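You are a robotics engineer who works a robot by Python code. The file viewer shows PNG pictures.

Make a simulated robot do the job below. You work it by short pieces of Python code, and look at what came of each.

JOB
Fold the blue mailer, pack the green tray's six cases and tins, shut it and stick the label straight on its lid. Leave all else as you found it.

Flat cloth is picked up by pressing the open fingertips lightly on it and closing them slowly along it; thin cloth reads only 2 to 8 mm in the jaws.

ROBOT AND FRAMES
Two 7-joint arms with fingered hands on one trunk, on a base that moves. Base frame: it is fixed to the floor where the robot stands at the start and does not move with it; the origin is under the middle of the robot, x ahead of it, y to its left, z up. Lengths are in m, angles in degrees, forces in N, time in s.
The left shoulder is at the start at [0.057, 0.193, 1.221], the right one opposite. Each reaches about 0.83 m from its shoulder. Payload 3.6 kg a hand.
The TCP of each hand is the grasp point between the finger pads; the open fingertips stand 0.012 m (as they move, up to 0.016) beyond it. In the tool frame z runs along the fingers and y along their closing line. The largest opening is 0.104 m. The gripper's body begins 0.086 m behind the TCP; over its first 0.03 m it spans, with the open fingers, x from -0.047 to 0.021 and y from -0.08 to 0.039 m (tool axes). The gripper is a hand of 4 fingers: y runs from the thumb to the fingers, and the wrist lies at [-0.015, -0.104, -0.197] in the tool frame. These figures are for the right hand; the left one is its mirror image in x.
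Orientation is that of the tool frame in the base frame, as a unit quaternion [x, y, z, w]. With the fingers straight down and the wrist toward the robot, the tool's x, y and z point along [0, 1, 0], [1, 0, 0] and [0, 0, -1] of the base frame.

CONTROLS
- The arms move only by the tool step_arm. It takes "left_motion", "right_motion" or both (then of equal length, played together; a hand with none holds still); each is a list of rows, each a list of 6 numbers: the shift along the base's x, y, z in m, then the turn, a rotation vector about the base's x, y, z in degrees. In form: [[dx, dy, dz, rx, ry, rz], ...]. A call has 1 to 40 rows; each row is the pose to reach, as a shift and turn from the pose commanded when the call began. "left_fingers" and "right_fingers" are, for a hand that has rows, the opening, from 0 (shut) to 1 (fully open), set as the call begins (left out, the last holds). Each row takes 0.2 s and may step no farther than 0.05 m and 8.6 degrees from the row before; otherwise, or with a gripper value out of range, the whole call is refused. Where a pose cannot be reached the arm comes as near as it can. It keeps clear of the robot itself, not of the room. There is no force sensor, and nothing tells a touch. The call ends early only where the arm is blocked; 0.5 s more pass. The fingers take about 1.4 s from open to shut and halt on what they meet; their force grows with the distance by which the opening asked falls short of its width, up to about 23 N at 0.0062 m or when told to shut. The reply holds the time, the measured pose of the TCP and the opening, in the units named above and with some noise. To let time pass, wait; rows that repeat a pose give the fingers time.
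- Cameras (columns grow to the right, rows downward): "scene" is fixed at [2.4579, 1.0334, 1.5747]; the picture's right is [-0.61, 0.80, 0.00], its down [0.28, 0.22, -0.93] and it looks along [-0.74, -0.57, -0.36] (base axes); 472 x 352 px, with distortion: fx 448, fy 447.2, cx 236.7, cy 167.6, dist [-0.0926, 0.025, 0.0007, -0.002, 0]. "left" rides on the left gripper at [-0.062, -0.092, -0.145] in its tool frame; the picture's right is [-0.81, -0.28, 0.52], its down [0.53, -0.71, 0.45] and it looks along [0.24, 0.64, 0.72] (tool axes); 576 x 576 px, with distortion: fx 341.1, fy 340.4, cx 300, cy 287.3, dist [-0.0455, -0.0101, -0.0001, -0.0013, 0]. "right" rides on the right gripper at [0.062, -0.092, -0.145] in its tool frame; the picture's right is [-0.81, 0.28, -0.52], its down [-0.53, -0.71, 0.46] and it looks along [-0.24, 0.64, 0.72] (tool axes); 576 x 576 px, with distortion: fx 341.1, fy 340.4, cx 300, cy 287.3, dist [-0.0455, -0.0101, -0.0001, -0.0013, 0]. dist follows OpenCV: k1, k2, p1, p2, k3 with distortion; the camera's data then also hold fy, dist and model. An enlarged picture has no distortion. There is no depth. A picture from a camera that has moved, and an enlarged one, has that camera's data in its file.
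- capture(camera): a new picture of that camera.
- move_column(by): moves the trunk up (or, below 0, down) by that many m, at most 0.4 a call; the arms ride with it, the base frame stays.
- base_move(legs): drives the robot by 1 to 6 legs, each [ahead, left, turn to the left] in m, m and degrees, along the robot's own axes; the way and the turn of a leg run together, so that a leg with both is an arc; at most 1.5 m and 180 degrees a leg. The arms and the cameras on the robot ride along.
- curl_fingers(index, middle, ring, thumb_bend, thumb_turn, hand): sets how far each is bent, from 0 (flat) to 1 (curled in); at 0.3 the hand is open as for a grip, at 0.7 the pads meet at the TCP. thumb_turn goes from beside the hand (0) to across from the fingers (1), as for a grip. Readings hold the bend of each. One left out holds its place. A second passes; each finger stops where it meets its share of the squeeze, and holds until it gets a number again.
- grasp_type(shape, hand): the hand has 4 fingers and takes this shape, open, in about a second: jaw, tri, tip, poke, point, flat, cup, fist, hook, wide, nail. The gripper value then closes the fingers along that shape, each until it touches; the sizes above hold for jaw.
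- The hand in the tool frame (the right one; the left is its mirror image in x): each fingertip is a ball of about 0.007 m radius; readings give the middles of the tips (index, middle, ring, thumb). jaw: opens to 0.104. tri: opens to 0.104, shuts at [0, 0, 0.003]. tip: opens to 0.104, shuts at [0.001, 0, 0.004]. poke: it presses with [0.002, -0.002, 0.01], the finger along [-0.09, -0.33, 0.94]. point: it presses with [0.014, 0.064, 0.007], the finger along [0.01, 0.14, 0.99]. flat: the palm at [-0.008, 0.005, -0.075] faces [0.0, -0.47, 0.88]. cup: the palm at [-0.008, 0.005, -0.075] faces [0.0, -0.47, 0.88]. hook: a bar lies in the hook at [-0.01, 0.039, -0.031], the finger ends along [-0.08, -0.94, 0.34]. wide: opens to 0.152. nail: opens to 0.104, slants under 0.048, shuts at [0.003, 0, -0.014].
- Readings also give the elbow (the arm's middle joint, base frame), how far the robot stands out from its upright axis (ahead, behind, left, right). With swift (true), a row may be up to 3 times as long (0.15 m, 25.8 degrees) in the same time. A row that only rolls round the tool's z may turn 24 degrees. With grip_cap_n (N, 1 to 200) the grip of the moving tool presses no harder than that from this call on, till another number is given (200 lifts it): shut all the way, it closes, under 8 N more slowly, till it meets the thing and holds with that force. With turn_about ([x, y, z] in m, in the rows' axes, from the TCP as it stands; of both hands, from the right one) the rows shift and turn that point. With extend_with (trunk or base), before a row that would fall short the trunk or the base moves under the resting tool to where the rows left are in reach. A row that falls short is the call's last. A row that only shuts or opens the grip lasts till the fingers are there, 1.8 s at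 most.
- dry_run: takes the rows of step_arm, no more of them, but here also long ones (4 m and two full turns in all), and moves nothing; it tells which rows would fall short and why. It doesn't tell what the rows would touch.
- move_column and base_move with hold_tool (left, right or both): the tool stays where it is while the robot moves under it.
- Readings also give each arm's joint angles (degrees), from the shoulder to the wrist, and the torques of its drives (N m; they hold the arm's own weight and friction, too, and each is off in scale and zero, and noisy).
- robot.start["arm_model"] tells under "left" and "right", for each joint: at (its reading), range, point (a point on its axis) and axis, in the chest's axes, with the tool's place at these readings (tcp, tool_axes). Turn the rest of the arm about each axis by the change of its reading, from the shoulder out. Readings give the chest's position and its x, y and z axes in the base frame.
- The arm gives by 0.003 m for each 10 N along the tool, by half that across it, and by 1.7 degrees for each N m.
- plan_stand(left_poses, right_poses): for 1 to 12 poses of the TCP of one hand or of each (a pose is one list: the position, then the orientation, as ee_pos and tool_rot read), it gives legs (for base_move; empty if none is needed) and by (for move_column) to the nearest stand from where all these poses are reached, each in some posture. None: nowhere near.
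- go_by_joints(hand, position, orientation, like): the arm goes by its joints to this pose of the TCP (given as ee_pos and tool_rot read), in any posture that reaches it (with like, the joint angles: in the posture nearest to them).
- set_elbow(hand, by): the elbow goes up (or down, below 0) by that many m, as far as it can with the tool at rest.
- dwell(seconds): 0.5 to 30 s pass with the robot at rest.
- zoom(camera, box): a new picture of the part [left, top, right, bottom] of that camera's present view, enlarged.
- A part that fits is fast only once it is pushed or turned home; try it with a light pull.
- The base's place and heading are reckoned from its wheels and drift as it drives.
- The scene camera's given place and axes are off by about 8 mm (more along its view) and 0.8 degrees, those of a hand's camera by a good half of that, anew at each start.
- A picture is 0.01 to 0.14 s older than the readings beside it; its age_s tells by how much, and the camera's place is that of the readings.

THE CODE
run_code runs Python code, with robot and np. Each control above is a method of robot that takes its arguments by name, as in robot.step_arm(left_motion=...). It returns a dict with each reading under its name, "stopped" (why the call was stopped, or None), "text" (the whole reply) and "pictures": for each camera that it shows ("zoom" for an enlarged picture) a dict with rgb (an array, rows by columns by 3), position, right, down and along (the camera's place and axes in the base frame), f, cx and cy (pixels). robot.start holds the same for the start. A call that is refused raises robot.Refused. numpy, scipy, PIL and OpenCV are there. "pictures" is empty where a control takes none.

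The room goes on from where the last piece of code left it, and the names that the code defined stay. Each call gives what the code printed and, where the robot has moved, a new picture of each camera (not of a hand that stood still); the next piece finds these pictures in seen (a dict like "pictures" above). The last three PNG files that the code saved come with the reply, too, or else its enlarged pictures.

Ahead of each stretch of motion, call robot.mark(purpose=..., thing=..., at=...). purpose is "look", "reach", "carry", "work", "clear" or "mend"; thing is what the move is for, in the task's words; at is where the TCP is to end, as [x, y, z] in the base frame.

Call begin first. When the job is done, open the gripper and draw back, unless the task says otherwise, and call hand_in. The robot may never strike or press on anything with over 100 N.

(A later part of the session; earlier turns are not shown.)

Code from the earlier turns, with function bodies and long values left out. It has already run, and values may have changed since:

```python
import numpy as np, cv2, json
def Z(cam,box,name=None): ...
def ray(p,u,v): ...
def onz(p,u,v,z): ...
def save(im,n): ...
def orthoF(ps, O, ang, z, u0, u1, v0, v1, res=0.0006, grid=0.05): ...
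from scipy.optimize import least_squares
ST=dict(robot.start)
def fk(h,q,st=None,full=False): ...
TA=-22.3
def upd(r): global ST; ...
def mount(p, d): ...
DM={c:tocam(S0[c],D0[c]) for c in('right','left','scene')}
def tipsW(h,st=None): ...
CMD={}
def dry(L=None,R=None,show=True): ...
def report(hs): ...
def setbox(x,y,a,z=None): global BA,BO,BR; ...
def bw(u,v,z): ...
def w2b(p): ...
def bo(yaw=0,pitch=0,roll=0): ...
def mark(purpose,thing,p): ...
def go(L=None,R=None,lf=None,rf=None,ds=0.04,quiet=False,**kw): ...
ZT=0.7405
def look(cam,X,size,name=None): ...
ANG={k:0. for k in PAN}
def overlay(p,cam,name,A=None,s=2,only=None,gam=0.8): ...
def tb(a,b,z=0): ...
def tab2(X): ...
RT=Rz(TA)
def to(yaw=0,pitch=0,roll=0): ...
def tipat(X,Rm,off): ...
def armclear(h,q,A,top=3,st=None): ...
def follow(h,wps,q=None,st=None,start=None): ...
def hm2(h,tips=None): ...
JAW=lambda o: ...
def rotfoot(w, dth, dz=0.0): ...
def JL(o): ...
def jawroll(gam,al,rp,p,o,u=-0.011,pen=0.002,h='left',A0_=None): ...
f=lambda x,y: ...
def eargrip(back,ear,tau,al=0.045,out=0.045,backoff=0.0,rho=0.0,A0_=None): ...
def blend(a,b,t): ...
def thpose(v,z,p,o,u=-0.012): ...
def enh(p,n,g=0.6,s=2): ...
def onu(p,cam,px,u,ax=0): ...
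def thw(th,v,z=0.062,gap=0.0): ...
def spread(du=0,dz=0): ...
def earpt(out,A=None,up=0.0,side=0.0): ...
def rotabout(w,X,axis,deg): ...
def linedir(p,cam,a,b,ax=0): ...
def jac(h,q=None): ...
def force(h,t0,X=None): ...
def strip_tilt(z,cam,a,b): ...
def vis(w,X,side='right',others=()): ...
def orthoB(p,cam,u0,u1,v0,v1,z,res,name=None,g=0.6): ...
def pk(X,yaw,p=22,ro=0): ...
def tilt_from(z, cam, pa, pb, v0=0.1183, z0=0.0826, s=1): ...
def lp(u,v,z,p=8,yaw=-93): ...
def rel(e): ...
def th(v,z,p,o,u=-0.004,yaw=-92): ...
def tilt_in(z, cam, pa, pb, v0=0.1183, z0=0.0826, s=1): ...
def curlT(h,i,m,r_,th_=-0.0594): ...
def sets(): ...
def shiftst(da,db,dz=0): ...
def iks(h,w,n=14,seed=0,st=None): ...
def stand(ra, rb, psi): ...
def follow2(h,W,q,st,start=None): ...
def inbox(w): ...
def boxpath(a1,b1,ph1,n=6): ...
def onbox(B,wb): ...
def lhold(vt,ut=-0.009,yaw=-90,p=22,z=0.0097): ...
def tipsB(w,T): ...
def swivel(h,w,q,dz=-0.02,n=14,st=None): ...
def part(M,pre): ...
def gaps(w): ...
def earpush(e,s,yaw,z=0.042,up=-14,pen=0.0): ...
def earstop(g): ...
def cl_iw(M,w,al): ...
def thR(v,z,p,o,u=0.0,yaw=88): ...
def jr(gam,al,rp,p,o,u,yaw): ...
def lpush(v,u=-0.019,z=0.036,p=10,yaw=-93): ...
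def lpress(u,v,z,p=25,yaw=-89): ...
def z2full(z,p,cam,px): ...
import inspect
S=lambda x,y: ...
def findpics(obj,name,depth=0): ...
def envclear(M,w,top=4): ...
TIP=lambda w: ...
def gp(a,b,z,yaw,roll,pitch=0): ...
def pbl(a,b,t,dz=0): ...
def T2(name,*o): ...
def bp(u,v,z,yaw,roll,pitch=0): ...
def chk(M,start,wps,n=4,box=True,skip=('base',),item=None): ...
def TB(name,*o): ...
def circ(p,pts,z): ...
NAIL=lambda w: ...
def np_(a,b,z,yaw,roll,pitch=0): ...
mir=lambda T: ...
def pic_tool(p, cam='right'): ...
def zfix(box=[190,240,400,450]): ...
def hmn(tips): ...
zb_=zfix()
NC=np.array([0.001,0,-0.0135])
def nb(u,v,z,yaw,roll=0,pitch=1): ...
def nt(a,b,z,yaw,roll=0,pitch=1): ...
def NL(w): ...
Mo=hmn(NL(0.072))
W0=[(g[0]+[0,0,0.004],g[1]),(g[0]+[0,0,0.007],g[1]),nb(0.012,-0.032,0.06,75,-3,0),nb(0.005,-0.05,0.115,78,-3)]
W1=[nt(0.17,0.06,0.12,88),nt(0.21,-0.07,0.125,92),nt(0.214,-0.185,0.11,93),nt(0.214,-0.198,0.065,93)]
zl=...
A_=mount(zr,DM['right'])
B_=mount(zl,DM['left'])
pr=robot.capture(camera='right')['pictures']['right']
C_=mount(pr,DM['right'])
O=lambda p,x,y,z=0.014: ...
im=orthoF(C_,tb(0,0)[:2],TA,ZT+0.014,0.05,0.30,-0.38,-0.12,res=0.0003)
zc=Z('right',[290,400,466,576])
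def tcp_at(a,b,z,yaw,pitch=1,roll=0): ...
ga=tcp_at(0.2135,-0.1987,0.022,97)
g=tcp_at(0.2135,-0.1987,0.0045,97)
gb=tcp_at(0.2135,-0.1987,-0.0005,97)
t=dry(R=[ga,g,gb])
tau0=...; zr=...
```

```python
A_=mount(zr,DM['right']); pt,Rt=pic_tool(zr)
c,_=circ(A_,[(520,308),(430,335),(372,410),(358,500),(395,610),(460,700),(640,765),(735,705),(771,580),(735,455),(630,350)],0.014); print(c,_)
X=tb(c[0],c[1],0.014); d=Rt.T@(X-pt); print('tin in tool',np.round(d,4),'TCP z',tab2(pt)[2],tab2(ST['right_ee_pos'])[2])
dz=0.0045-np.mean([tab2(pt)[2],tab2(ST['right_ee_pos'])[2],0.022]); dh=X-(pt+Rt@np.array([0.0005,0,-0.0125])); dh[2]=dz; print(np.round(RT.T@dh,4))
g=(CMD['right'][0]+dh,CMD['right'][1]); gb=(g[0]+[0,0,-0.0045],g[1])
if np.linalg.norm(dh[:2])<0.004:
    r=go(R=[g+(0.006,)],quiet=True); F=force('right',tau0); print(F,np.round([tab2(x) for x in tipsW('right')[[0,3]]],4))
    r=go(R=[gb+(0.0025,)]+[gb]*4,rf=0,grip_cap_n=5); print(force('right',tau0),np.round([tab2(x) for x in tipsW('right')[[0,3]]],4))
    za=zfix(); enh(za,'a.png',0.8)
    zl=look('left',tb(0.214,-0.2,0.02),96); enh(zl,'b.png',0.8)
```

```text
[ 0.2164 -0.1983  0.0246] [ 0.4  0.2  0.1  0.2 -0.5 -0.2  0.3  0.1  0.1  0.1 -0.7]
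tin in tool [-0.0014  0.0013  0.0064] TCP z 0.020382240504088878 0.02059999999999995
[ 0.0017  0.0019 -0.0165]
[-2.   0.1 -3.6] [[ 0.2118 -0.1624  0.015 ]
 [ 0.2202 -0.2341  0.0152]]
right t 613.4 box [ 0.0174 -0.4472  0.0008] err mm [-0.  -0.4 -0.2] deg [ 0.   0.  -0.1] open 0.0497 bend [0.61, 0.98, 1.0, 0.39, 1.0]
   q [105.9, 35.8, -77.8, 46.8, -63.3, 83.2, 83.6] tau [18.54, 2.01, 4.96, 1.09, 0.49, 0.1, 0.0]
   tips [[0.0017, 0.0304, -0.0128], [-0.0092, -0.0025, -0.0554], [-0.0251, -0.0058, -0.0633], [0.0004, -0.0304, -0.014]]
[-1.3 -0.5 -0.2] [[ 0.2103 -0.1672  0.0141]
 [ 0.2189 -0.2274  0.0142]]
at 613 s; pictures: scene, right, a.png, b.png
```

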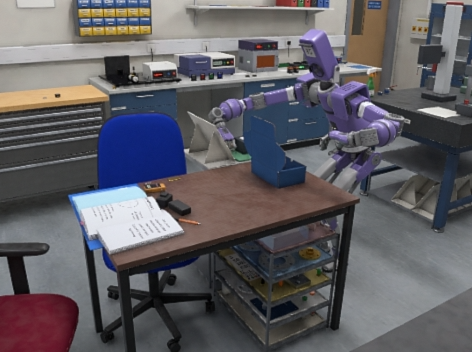

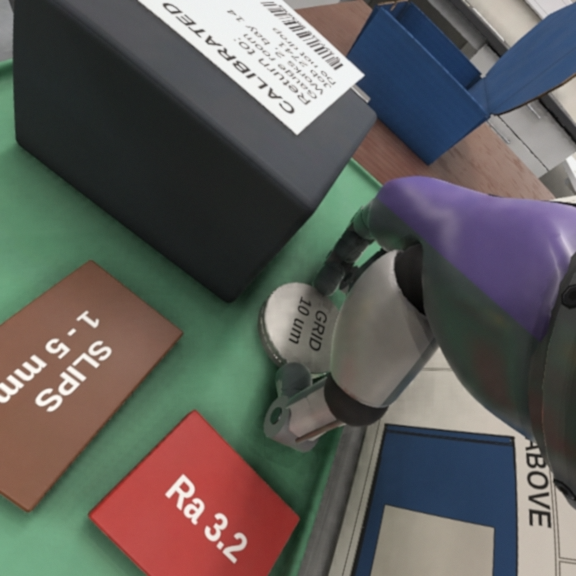

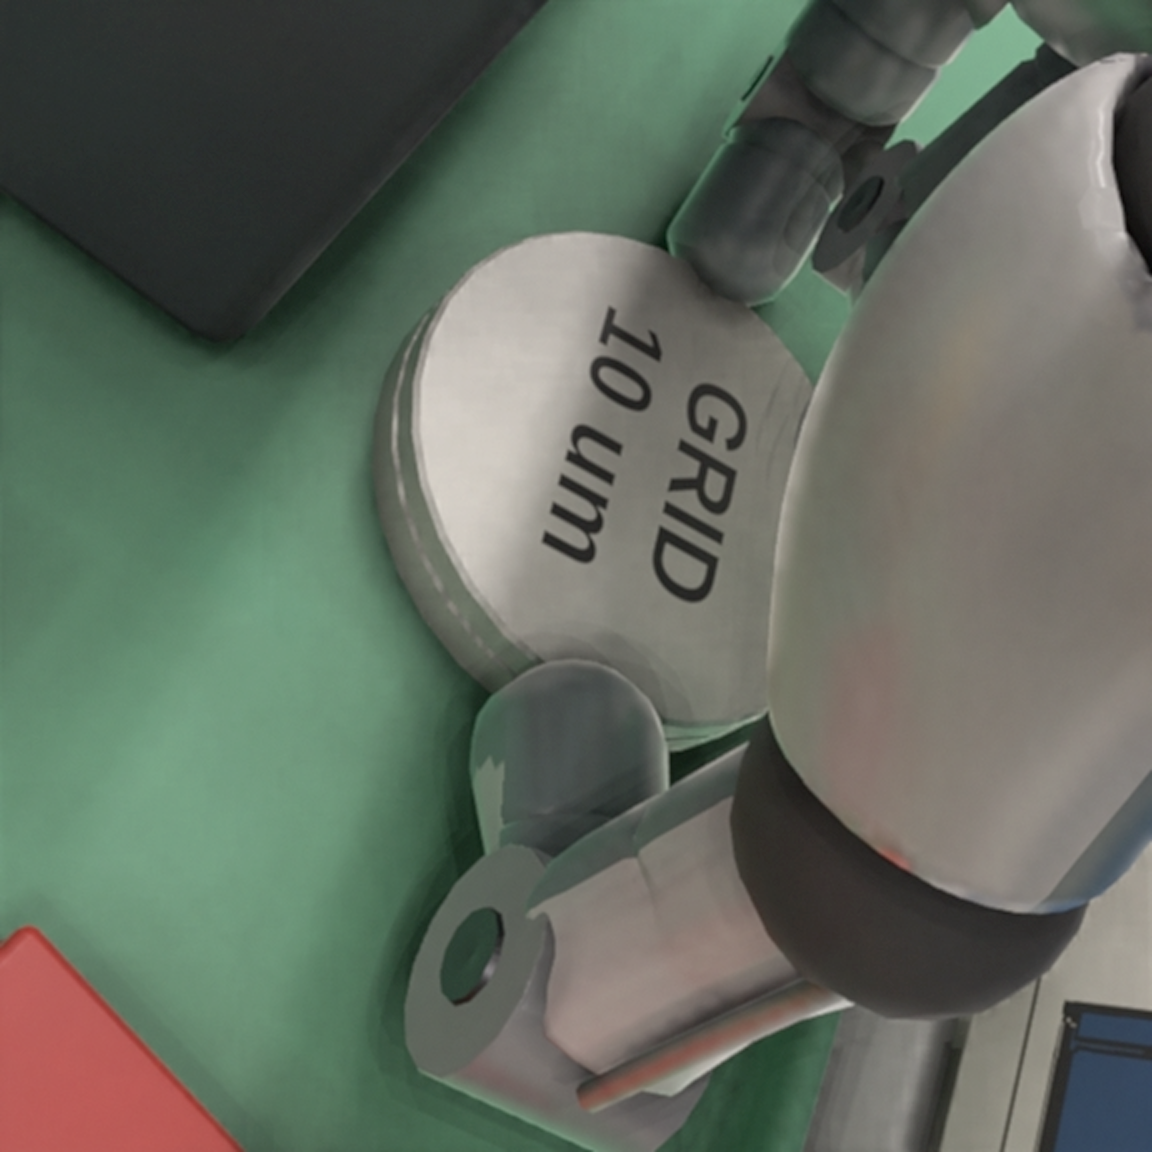

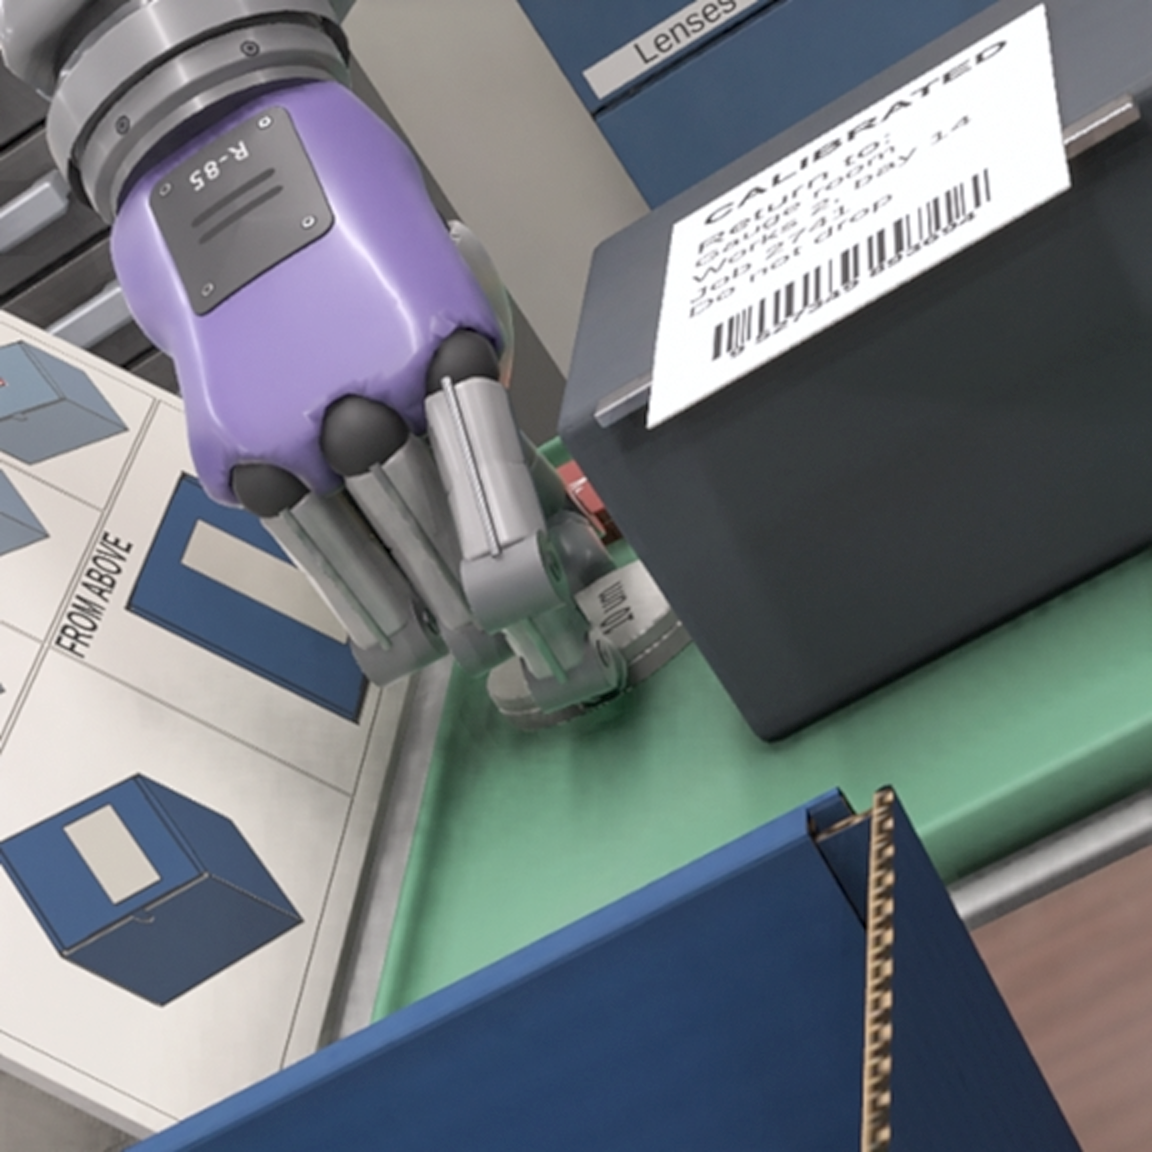

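```python
def tin_in_tool(z,pts,R):
    A_=mount(z,DM['right']); C=np.array([z['right'],z['down'],z['along']]).T
    Ct=np.array([[-0.81,0.28,-0.52],[-0.53,-0.71,0.46],[-0.24,0.64,0.72]]).T; U,_,Vt=np.linalg.svd(Ct); Ct=U@Vt
    o=np.array(A_['position']); D=np.array([ray(A_,*f(x,y))[1] for x,y in pts])
    def res(c):
        X=o+D*((c[2]-o[2])/D[:,2])[:,None]; return np.linalg.norm(X[:,:2]-c[:2],axis=1)-R
    X0=o+D.mean(0)*0.17; s=least_squares(res,X0); return s.x,s.fun
X,e_=tin_in_tool(za,[(580,231),(490,258),(435,320),(415,420),(450,545),(520,645),(680,725),(760,712),(812,385),(660,250)],0.0248)
pt,Rt=pic_tool(za); print(np.round(tab2(X),4),np.round(e_*1000,1),'tool',np.round(Rt.T@(X-pt),4),ST['right_fingertips'])
save(np.hstack([cv2.resize(zb_['rgb'][60:420,150:480],None,fx=2,fy=2),cv2.resize(za['rgb'][60:420,150:480],None,fx=2,fy=2)]),'a.png')
```

```text
[ 0.215  -0.1992  0.0132] [ 0.2 -0.   0.1  0.1 -0.2  0.   0.1 -0.  -0.1 -0.1] tool [ 0.0011 -0.0011 -0.0126] [[0.0017, 0.0304, -0.0128], [-0.0092, -0.0025, -0.0554], [-0.0251, -0.0058, -0.0633], [0.0004, -0.0304, -0.014]]
at 613 s; pictures: a.png
```

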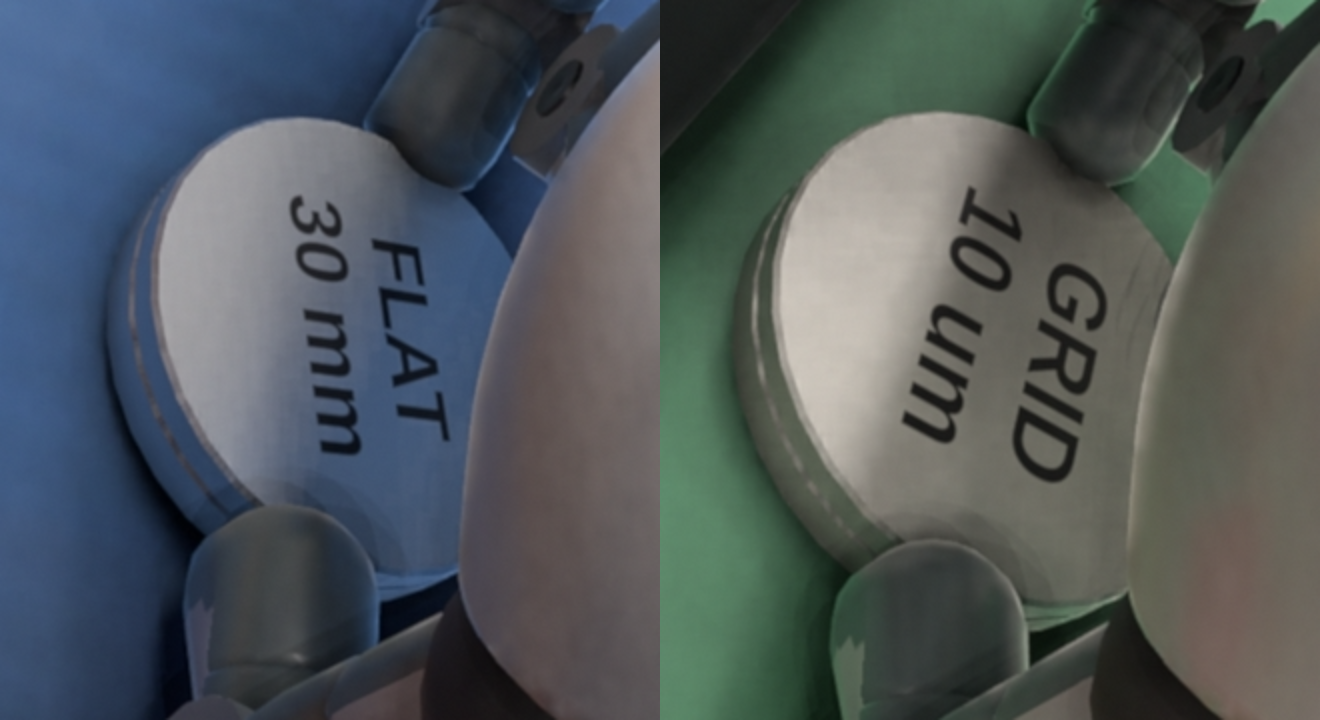

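```python
g=CMD['right']; M=hmn(np.array(ST['right_fingertips'])+[[0,0.005,0],[0,0,0],[0,0,0],[0,-0.005,0]])
W=[(g[0]+[0,0,0.024],g[1]),nt(0.215,-0.12,0.045,95),nt(0.205,-0.02,0.055,92)]
print(chk(M,g,W)); t=dry(R=W)
if t.startswith('every'):
    mark('carry','GRID tin',bw(-0.028,-0.015,0))
    r=go(R=[W[0]+(0.008,),W[1]+(0.025,),W[2]+(0.025,)])
    zb_=zfix(); save(np.hstack([za['rgb'],zb_['rgb']]),'a.png')
    pr=robot.capture(camera='right')['pictures']['right']; overlay(pr,'right','c.png')
    zl=look('left',bw(0.0,-0.03,0.05),260); overlay(zl,'left','b.png')
```

```text
[(15, 'disp', 'ixPIP'), (16, 'disp', 'ixPIP'), (25, 'disp', 'thumb5')]
every row is in reach
right t 616.3 box [ 0.0117 -0.2691  0.0399] err mm [ 0.1  0.7 -1.6] deg [-0.  -0.2  0. ] open 0.0497 bend [0.6, 1.0, 1.0, 0.39, 1.0]
   q [110.0, 30.1, -83.0, 72.3, -68.5, 65.6, 117.0] tau [18.48, 0.89, 7.32, 1.52, 0.59, -0.37, -0.03]
   tips [[0.0017, 0.0304, -0.0128], [-0.009, -0.0023, -0.0567], [-0.0246, -0.005, -0.0644], [0.0004, -0.0304, -0.014]]
at 616 s; pictures: scene, right, a.png, c.png, b.png
```

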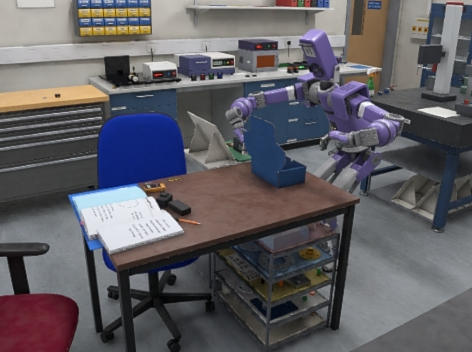

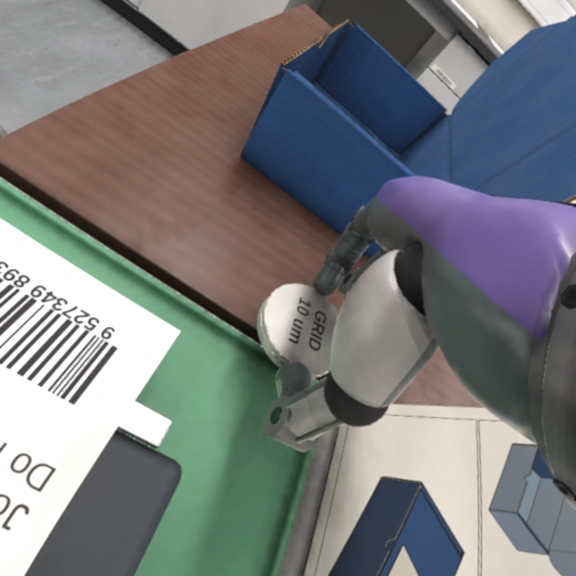

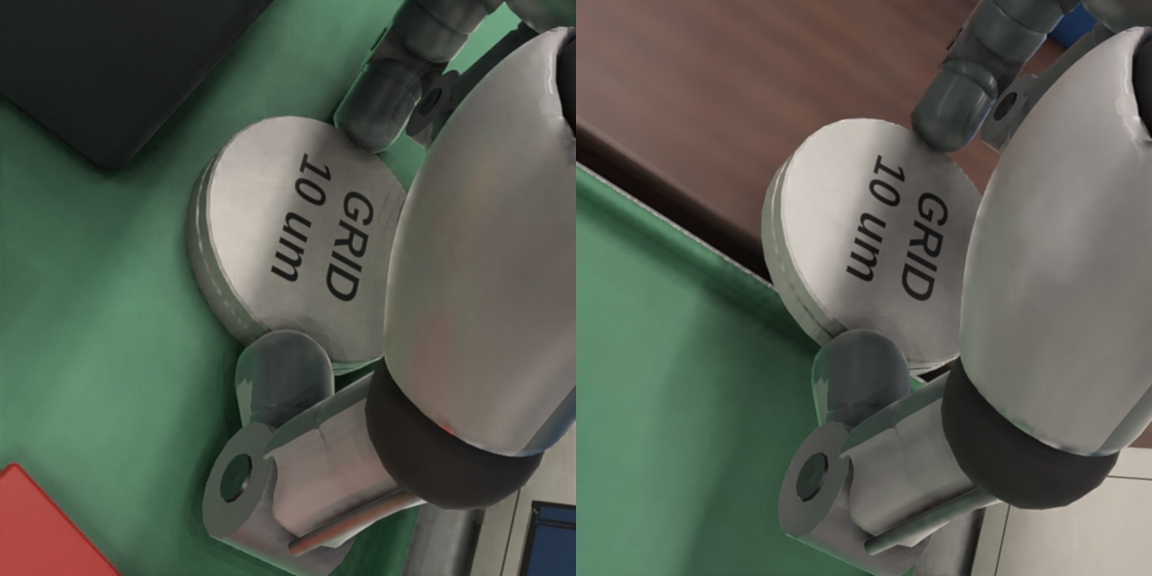

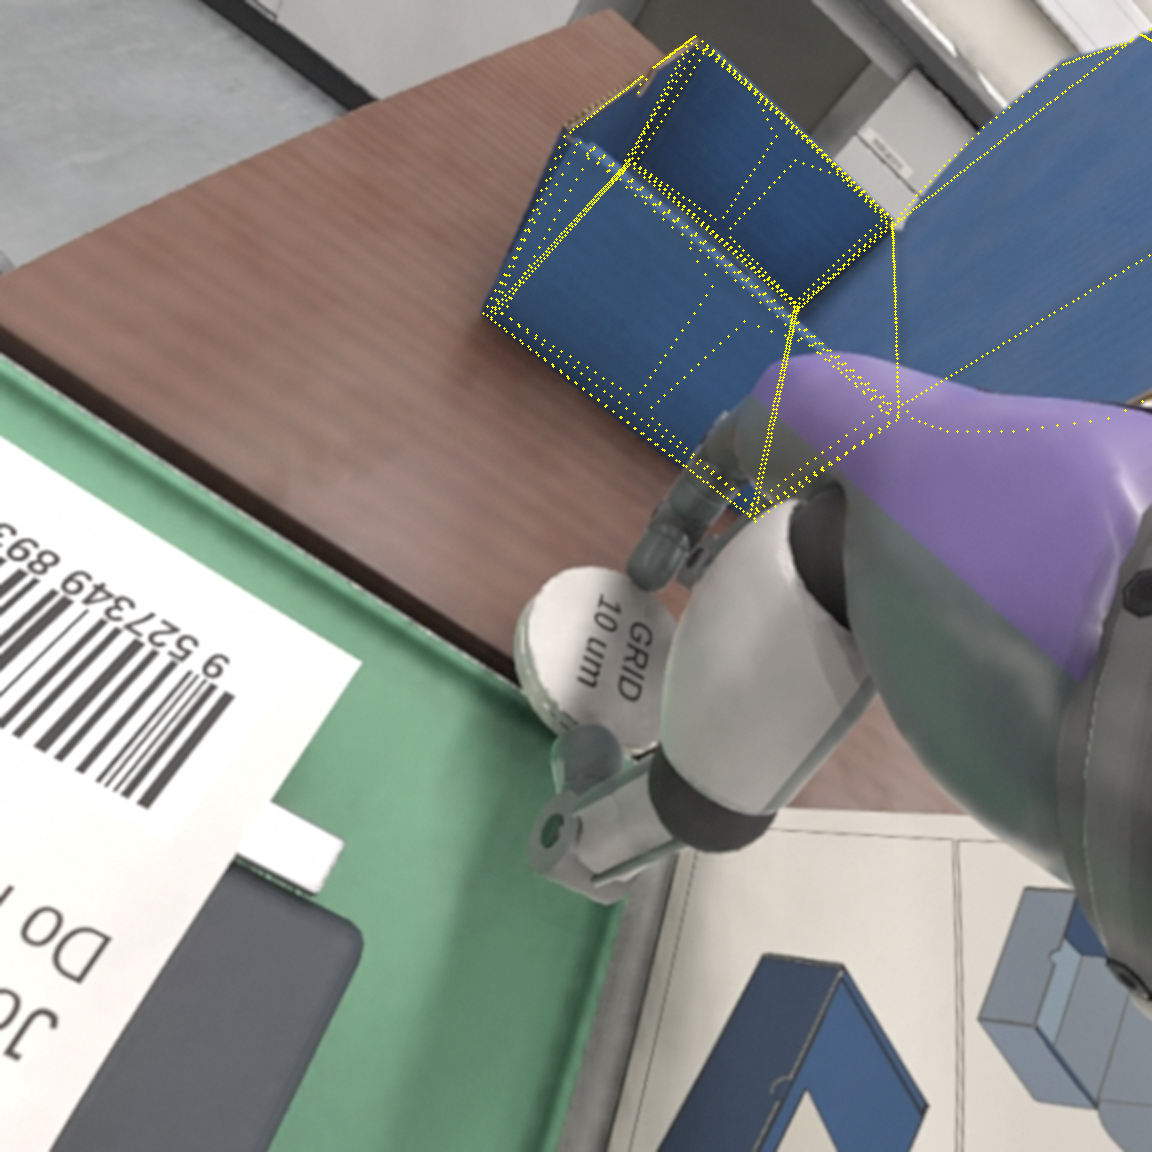

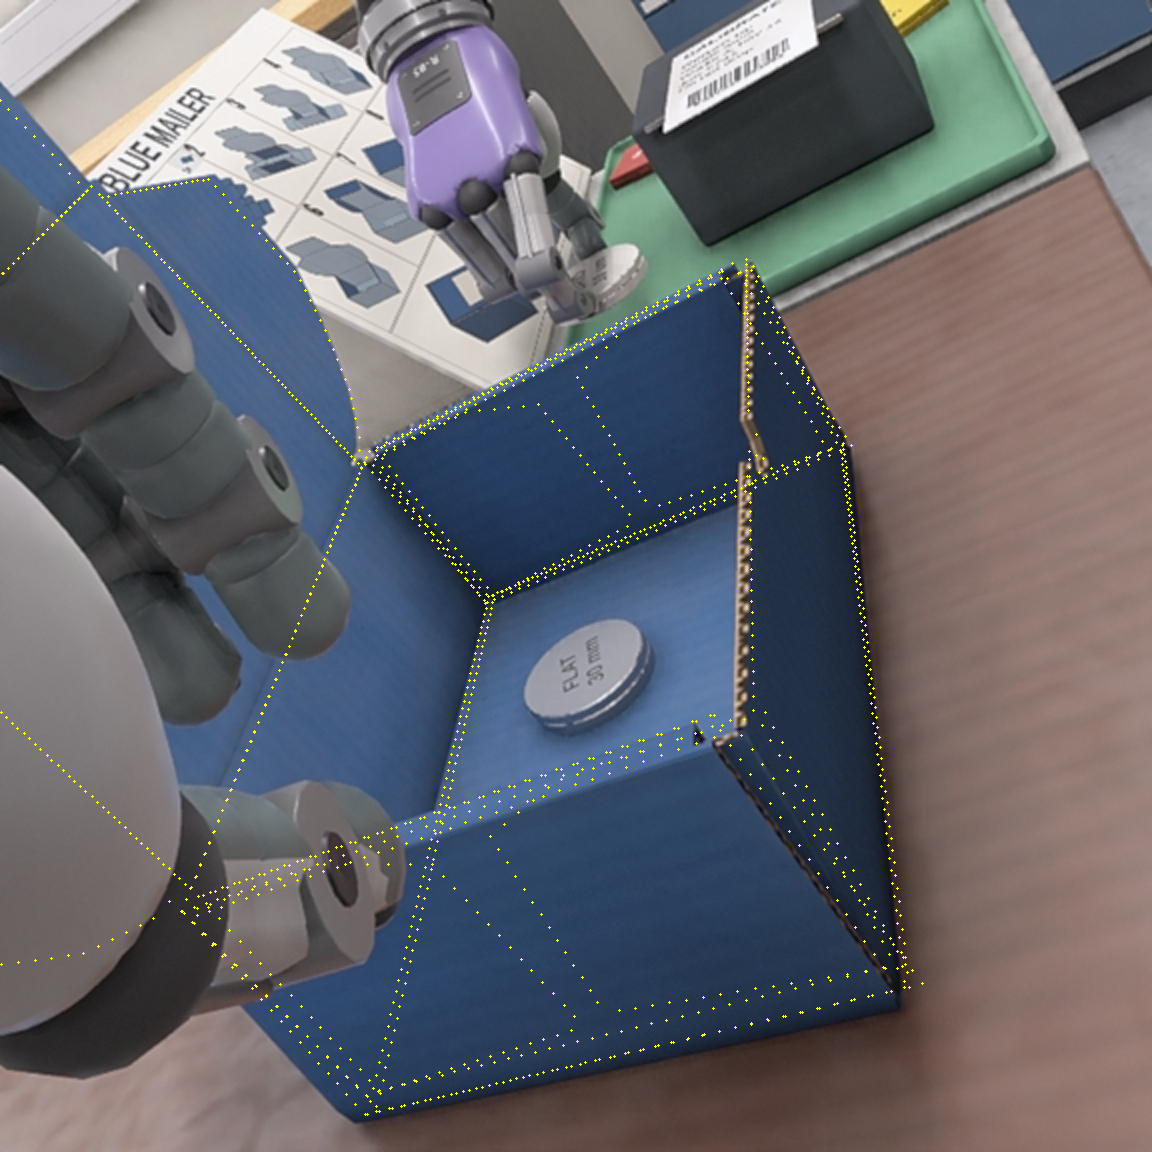

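```python
W=[nt(0.175,0.035,0.085,90),nb(-0.025,-0.165,0.108,86),nb(-0.028,-0.09,0.108,83),nb(-0.030,-0.014,0.10,82),nb(-0.030,-0.012,0.03,82),nb(-0.030,-0.012,0.0108,82)]
c=chk(M,CMD['right'],W); print(c); t=dry(R=W)
if t.startswith('every') and min(c)[0]>4:
    r=go(R=[w+(0.025,) for w in W[:-1]]+[W[-1]+(0.007,)])
    print(np.round(w2b(tipsW('right')[[0,3]]),4))
    zl=look('left',bw(0.0,-0.03,0.05),240); enh(zl,'b.png',0.7)
```

```text
[(32, 'label', 'thIP'), (16.2, 'stR', 'index7'), (15.3, 'stR', 'indexT'), (12.4, 'stR', 'thIP'), (25.6, 'iwR', 'thIP'), (20.4, 'stR', 'ringw')]
every row is in reach
right t 620.6 box [-0.0278 -0.0117  0.0009] err mm [1.1 0.2 3.6] deg [ 0.3  0.1 -0.2] open 0.0434 bend [0.63, 1.0, 1.0, 0.4, 1.0]
   q [109.8, -0.5, -93.5, 67.3, -86.5, 45.7, 154.3] tau [14.9, -1.1, 4.54, 1.22, -0.14, -0.04, -0.05]
   tips [[0.0016, 0.0288, -0.0147], [-0.009, -0.0023, -0.0567], [-0.0246, -0.005, -0.0644], [0.0004, -0.0302, -0.0133]]
[[-0.0253  0.0167  0.0162]
 [-0.0325 -0.0418  0.0135]]
at 621 s; pictures: scene, right, b.png
```

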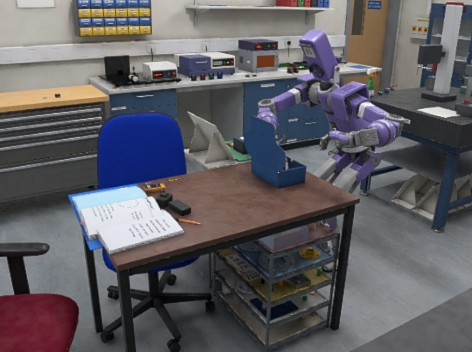

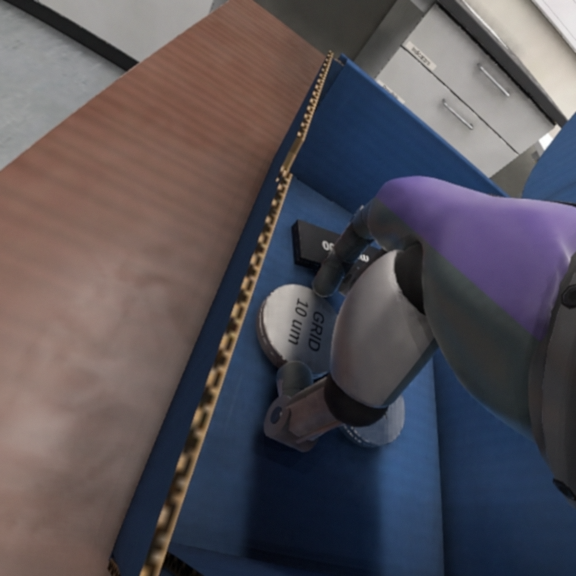

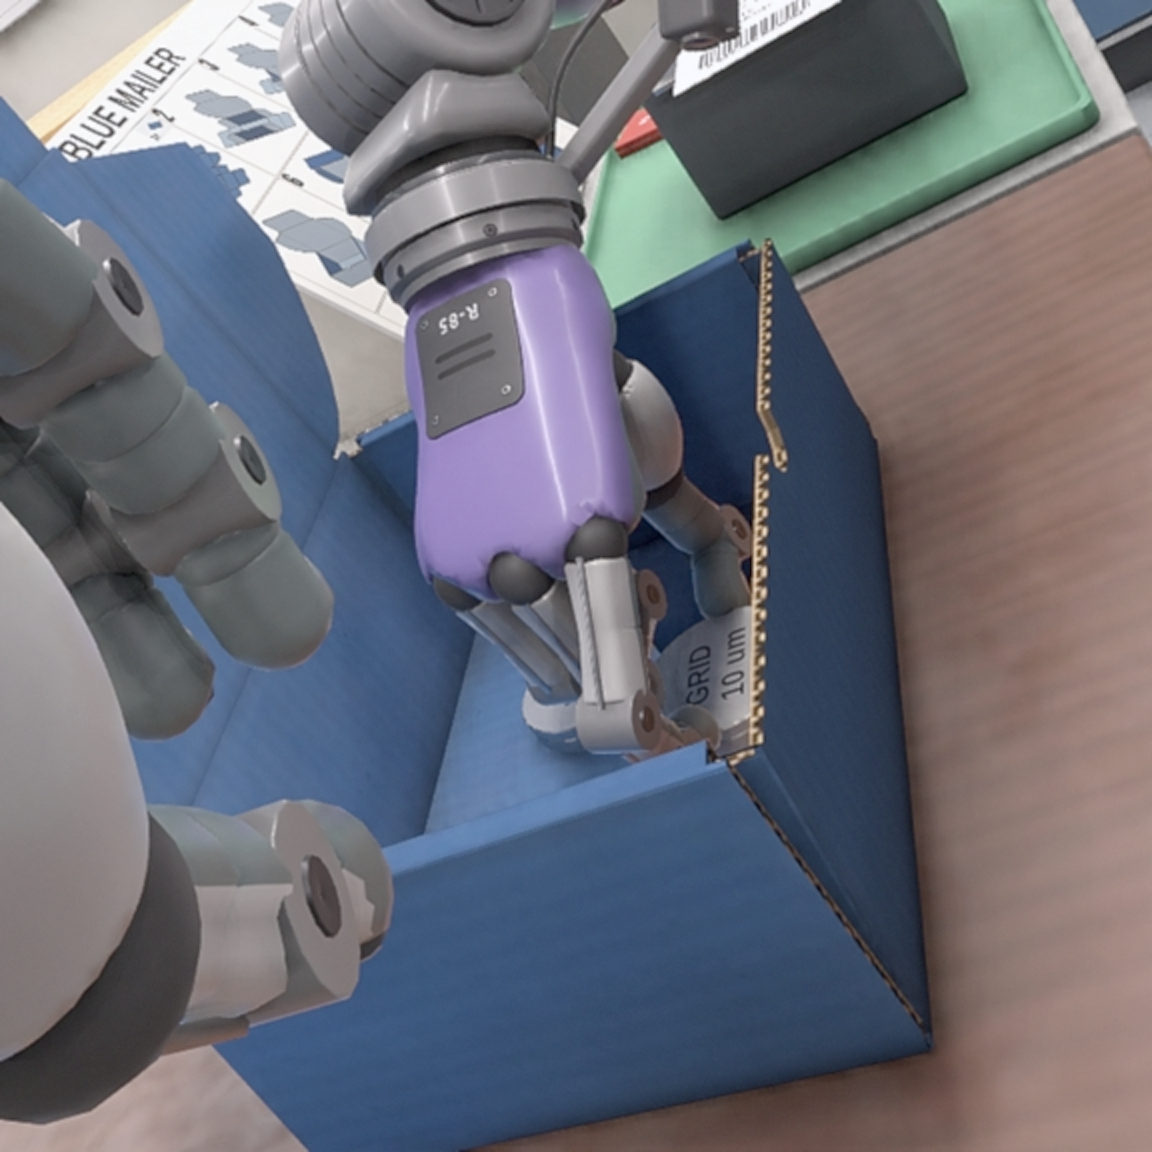

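```python
TRI=lambda w:[[0.009,0.0055+w/2,0.003],[-0.009,0.0055+w/2,0.003],[-0.025,-0.007,-0.055],[0,-0.0055-w/2,0.003]]
def tp(a,b,z,yaw,roll=0,pitch=0): return tipat(tb(a,b,z),to(yaw,pitch,roll),np.array([0,0,0.003]))
def tpb(u,v,z,yaw,roll=0,pitch=0): return tipat(bw(u,v,z),bo(yaw,pitch,roll),np.array([0,0,0.003]))
g=CMD['right']; Mo=hmn(NL(0.075))
W0=[(g[0]+[0,0,0.006],g[1]),(g[0]+[0,0,0.010],g[1]),nb(-0.029,-0.012,0.07,82),nb(-0.03,-0.03,0.115,80)]
W1=[nt(0.13,0.08,0.125,72),nt(0.09,-0.08,0.13,55),nt(0.07,-0.24,0.125,38),tp(0.066,-0.295,0.065,29)]
c=chk(Mo,g,W0+W1); print(c, envclear(hm2('right',JAW(1)),W1[-1]))
for q,e_,a_ in follow('right',W0+W1)[3:]: print(np.round(q).astype(int).tolist(),round(e_,1),np.round(tab2(fk('right',q,None,full=True)[2][3]),2))
t=dry(R=W0+W1)
```

```text
[(21.5, 'stR', 'ringw'), (25.1, 'iwR', 'thIP'), (25.1, 'iwR', 'thIP'), (16.7, 'iwR', 'thIP'), (20.0, 'stR', 'thumbT'), (33, 'label', 'thumbT'), (30, 'label', 'indexT'), (27, 'disp', 'indexT')] [(38, 'disp', 'index6'), (45, 'rimF', 'thumbT'), (49, 'rimR', 'thumbT'), (64, 'label', 'index6')]
[120, 5, -90, 77, -84, 52, 164] 0.0 [ 0.03 -0.15  0.3 ]
[146, 26, -120, 105, -69, 28, 170] 0.0 [-0.02 -0.26  0.42]
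[166, 50, -145, 122, -69, 22, 170] 4.5 [-0.13 -0.37  0.45]
[168, 86, -139, 122, -84, 47, 170] 0.0 [-0.27 -0.44  0.34]
[168, 93, -144, 118, -90, 45, 170] 0.5 [-0.29 -0.44  0.31]
every row is in reach
at 621 s; pictures: scene
```

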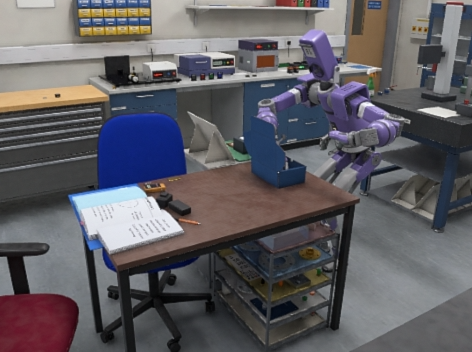

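```python
W1=[nt(0.13,0.08,0.125,78),nt(0.09,-0.08,0.125,74),nt(0.07,-0.29,0.125,66)]
c=chk(Mo,g,W0+W1); print(c, envclear(hm2('right',JAW(1)),W1[-1]))
fo=follow('right',W0+W1)
for q,e_,a_ in fo[3:]: print(np.round(q).astype(int).tolist(),round(e_,1),np.round(tab2(fk('right',q,None,full=True)[2][3]),2))
t=dry(R=W0+W1)
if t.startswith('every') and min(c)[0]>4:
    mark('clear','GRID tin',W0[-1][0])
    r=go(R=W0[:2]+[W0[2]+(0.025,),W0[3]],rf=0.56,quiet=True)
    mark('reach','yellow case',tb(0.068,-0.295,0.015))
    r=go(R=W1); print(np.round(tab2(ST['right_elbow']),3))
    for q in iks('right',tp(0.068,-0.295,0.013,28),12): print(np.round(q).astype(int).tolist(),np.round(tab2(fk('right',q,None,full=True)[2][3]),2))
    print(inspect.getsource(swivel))
```

```text
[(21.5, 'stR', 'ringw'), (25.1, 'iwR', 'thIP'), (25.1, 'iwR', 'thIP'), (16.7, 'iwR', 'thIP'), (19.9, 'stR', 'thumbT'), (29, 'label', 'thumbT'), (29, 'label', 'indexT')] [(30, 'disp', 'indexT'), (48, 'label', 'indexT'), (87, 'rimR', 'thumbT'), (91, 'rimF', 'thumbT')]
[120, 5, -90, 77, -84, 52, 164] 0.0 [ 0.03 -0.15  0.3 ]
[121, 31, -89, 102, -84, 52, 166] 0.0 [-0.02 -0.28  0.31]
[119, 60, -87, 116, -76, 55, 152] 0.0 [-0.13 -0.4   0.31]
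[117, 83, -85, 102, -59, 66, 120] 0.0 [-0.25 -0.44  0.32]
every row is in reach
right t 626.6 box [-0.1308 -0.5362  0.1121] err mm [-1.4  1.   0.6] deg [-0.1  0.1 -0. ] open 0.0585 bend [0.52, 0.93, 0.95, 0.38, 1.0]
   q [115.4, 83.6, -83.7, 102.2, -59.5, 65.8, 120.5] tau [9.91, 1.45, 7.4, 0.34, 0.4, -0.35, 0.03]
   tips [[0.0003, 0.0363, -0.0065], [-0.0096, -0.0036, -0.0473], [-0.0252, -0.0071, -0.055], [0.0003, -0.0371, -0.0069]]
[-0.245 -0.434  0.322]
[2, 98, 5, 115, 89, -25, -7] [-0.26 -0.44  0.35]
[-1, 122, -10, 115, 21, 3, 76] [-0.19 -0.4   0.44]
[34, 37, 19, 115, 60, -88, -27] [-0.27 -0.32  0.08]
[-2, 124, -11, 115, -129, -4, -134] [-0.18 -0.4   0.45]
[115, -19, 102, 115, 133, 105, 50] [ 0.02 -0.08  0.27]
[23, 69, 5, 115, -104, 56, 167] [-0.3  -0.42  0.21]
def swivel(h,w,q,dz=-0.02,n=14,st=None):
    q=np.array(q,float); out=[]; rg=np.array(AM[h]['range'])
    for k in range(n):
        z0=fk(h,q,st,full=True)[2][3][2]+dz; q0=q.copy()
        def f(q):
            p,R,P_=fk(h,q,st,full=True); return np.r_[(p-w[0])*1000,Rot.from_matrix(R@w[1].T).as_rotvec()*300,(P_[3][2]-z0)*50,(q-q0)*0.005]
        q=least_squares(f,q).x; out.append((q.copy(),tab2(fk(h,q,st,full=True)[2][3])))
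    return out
at 627 s; pictures: scene, right
```

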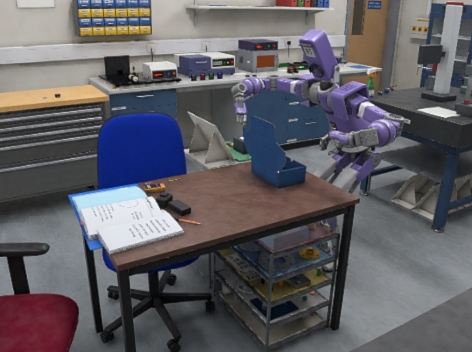

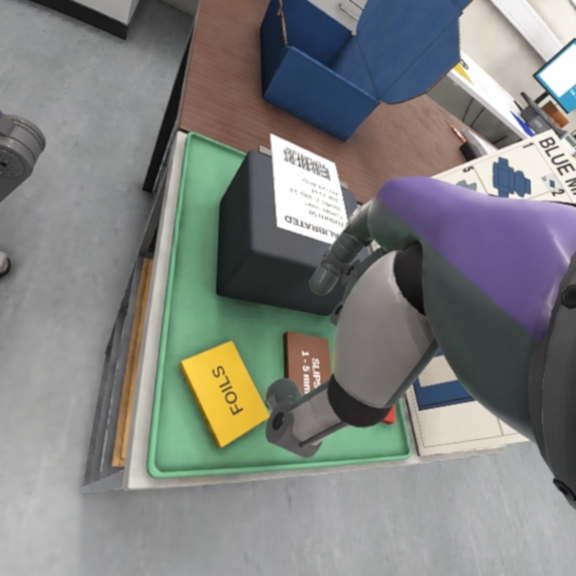

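```python
zr=Z('right',[130,300,330,500]); enh(zr,'a.png',0.9)
sw=swivel('right',CMD['right'],ST['right_joint angles'],dz=-0.02,n=10)
for q,e_ in sw[3::2]:
    fo=follow('right',[tp(0.068,-0.295,0.06,30),tp(0.068,-0.295,0.013,28)],q=q)
    print(np.round(q).astype(int).tolist(),np.round(e_,2),'->',np.round(fo[-1][0]).astype(int).tolist(),round(fo[-1][1],1),np.round(tab2(fk('right',fo[-1][0],None,full=True)[2][3]),2))
```

```text
[57, 71, -13, 102, -74, 81, 127] [-0.24 -0.42  0.24] -> [22, 79, -2, 115, -100, 45, 170] 0.0 [-0.29 -0.43  0.26]
[55, 63, -2, 102, -81, 91, 129] [-0.23 -0.41  0.2 ] -> [27, 55, 11, 115, -110, 70, 162] 0.0 [-0.3  -0.38  0.15]
[55, 52, 7, 102, -90, 102, 130] [-0.21 -0.38  0.16] -> [32, 42, 17, 115, -117, 83, 156] 0.0 [-0.28 -0.34  0.1 ]
[59, 39, 16, 102, -101, 117, 129] [-0.17 -0.34  0.12] -> [38, 28, 24, 115, -126, 97, 148] 0.0 [-0.25 -0.29  0.06]
at 627 s; pictures: a.png
```

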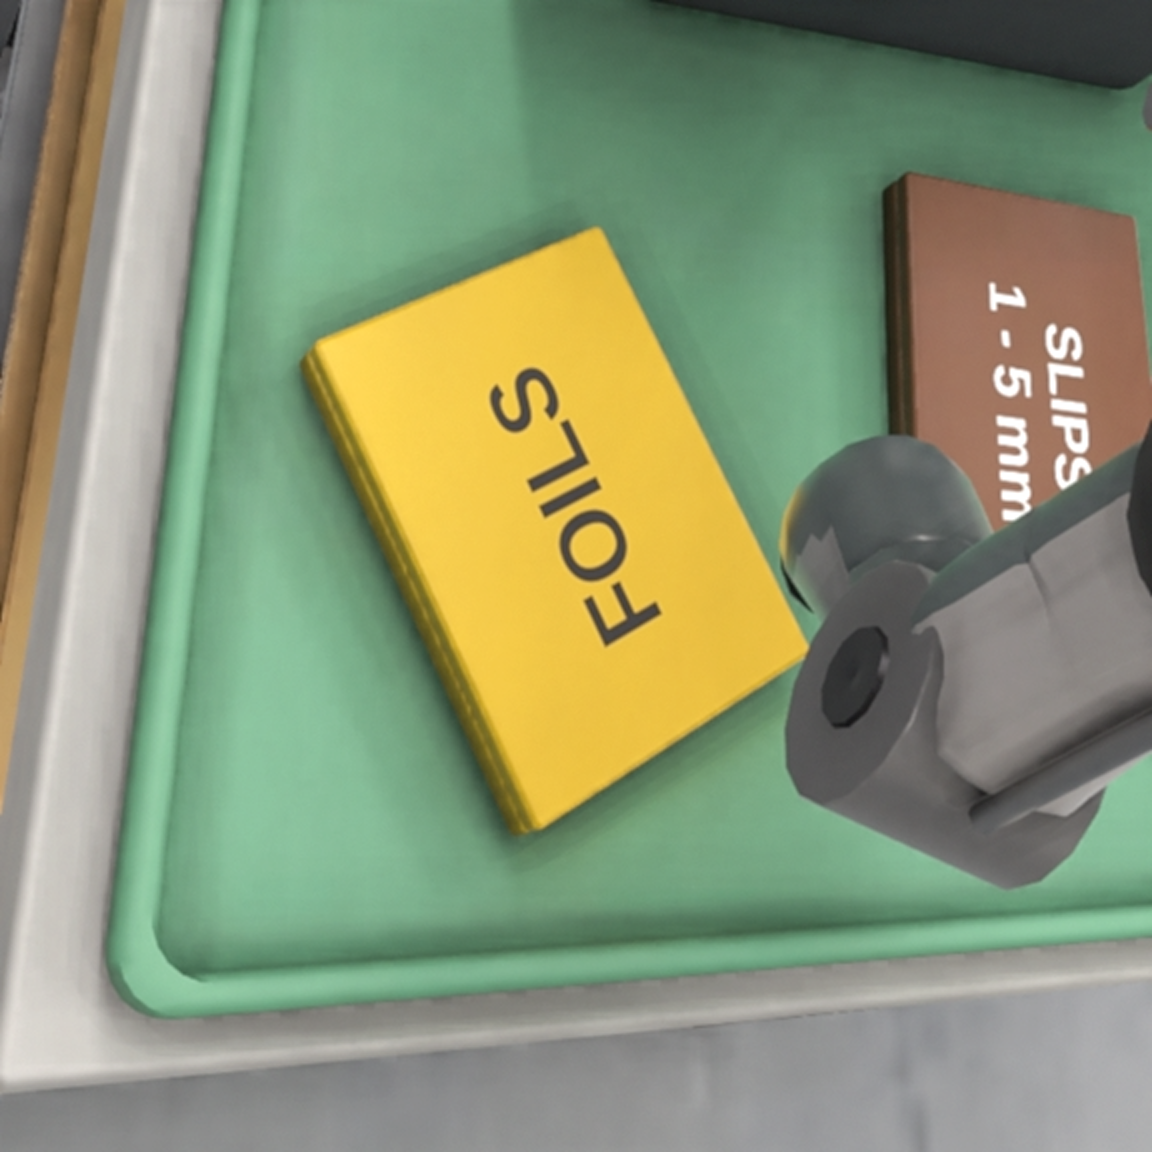

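```python
A_=mount(zr,DM['right'])
Y=np.array([O(A_,*p) for p in[(316,343),(599,226),(809,651),(541,828)]]); print(Y.tolist(),Y.mean(0),np.linalg.norm(Y[1]-Y[0]),np.linalg.norm(Y[2]-Y[3]),np.linalg.norm(Y[3]-Y[0]))
d=(Y[1]-Y[0])+(Y[2]-Y[3]); yY=np.degrees(np.arctan2(d[1],d[0])); print(yY)
print('brown',O(A_,908,173),O(A_,1133,216),'rimR',O(A_,600,965,0.0135),O(A_,1100,925,0.0135),'rimF',O(A_,165,700,0.0135))
cY=Y.mean(0)
r=upd(robot.set_elbow(hand='right',by=-0.16)); print(r.get('stopped'),ST['right_joint angles'],np.round(tab2(ST['right_elbow']),2))
r=upd(robot.grasp_type(shape='tri',hand='right')); report(['right'])
ga=tp(cY[0],cY[1],0.032,yY); c=chk(hm2('right',TRI(0.08)),CMD['right'],[ga],box=False); print(c)
t=dry(R=[ga,tp(cY[0],cY[1],0.011,yY)])
if t.startswith('every') and min(c)[0]>4:
    r=go(R=[ga+(0.02,)],rf=0.52)
    print(np.round([tab2(x) for x in tipsW('right')],4))
    zr=zfix([170,220,430,480]); enh(zr,'a.png',0.9)
```

```text
[[0.0324, -0.2783], [0.0699, -0.2574], [0.1013, -0.3141], [0.0643, -0.335]] [ 0.067  -0.2962] 0.04293087467080072 0.04249482321412811 0.06505766672729665
29.29564234076486
brown [ 0.1217 -0.2413] [ 0.1662 -0.2424] rimR [ 0.0724 -0.3499] [ 0.1453 -0.3491] rimF [ 0.0199 -0.3208]
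None [55.4, 52.4, 6.4, 102.1, -89.4, 101.7, 130.4] [-0.21 -0.38  0.16]
right t 630.0 box [-0.1305 -0.5359  0.1125] err mm [-1.1  1.3  1. ] deg [-0.1  0.2  0. ] open 0.1003 bend [0.31, 0.34, 0.95, 0.3, 0.97]
   q [55.6, 52.6, 6.1, 102.1, -89.4, 101.7, 130.4] tau [10.81, 9.93, 5.32, 2.95, 0.49, -0.43, 0.02]
   tips [[0.0075, 0.0571, 0.0028], [-0.0096, 0.0546, 0.0043], [-0.0252, -0.0071, -0.055], [0.0005, -0.0595, 0.002]]
[(13, 'rimF', 'thumbT')]
every row is in reach
right t 631.5 box [-0.1337 -0.5406  0.0363] err mm [-0.2  2.5  1.3] deg [ 0.1 -0.1 -0.2] open 0.0546 bend [0.5, 0.49, 0.95, 0.48, 1.0]
   q [31.9, 46.9, 16.3, 116.0, -113.0, 82.1, 158.5] tau [8.31, 9.76, 5.1, 3.79, 0.22, -0.6, -0.04]
   tips [[0.0088, 0.0349, 0.0038], [-0.009, 0.0339, 0.0035], [-0.0249, -0.0067, -0.0561], [-0.0002, -0.0343, 0.0024]]
[[ 0.093  -0.2691  0.0326]
 [ 0.1008 -0.2851  0.0329]
 [ 0.0729 -0.3188  0.0924]
 [ 0.0369 -0.3106  0.0338]]
at 631 s; pictures: scene, right, a.png
```

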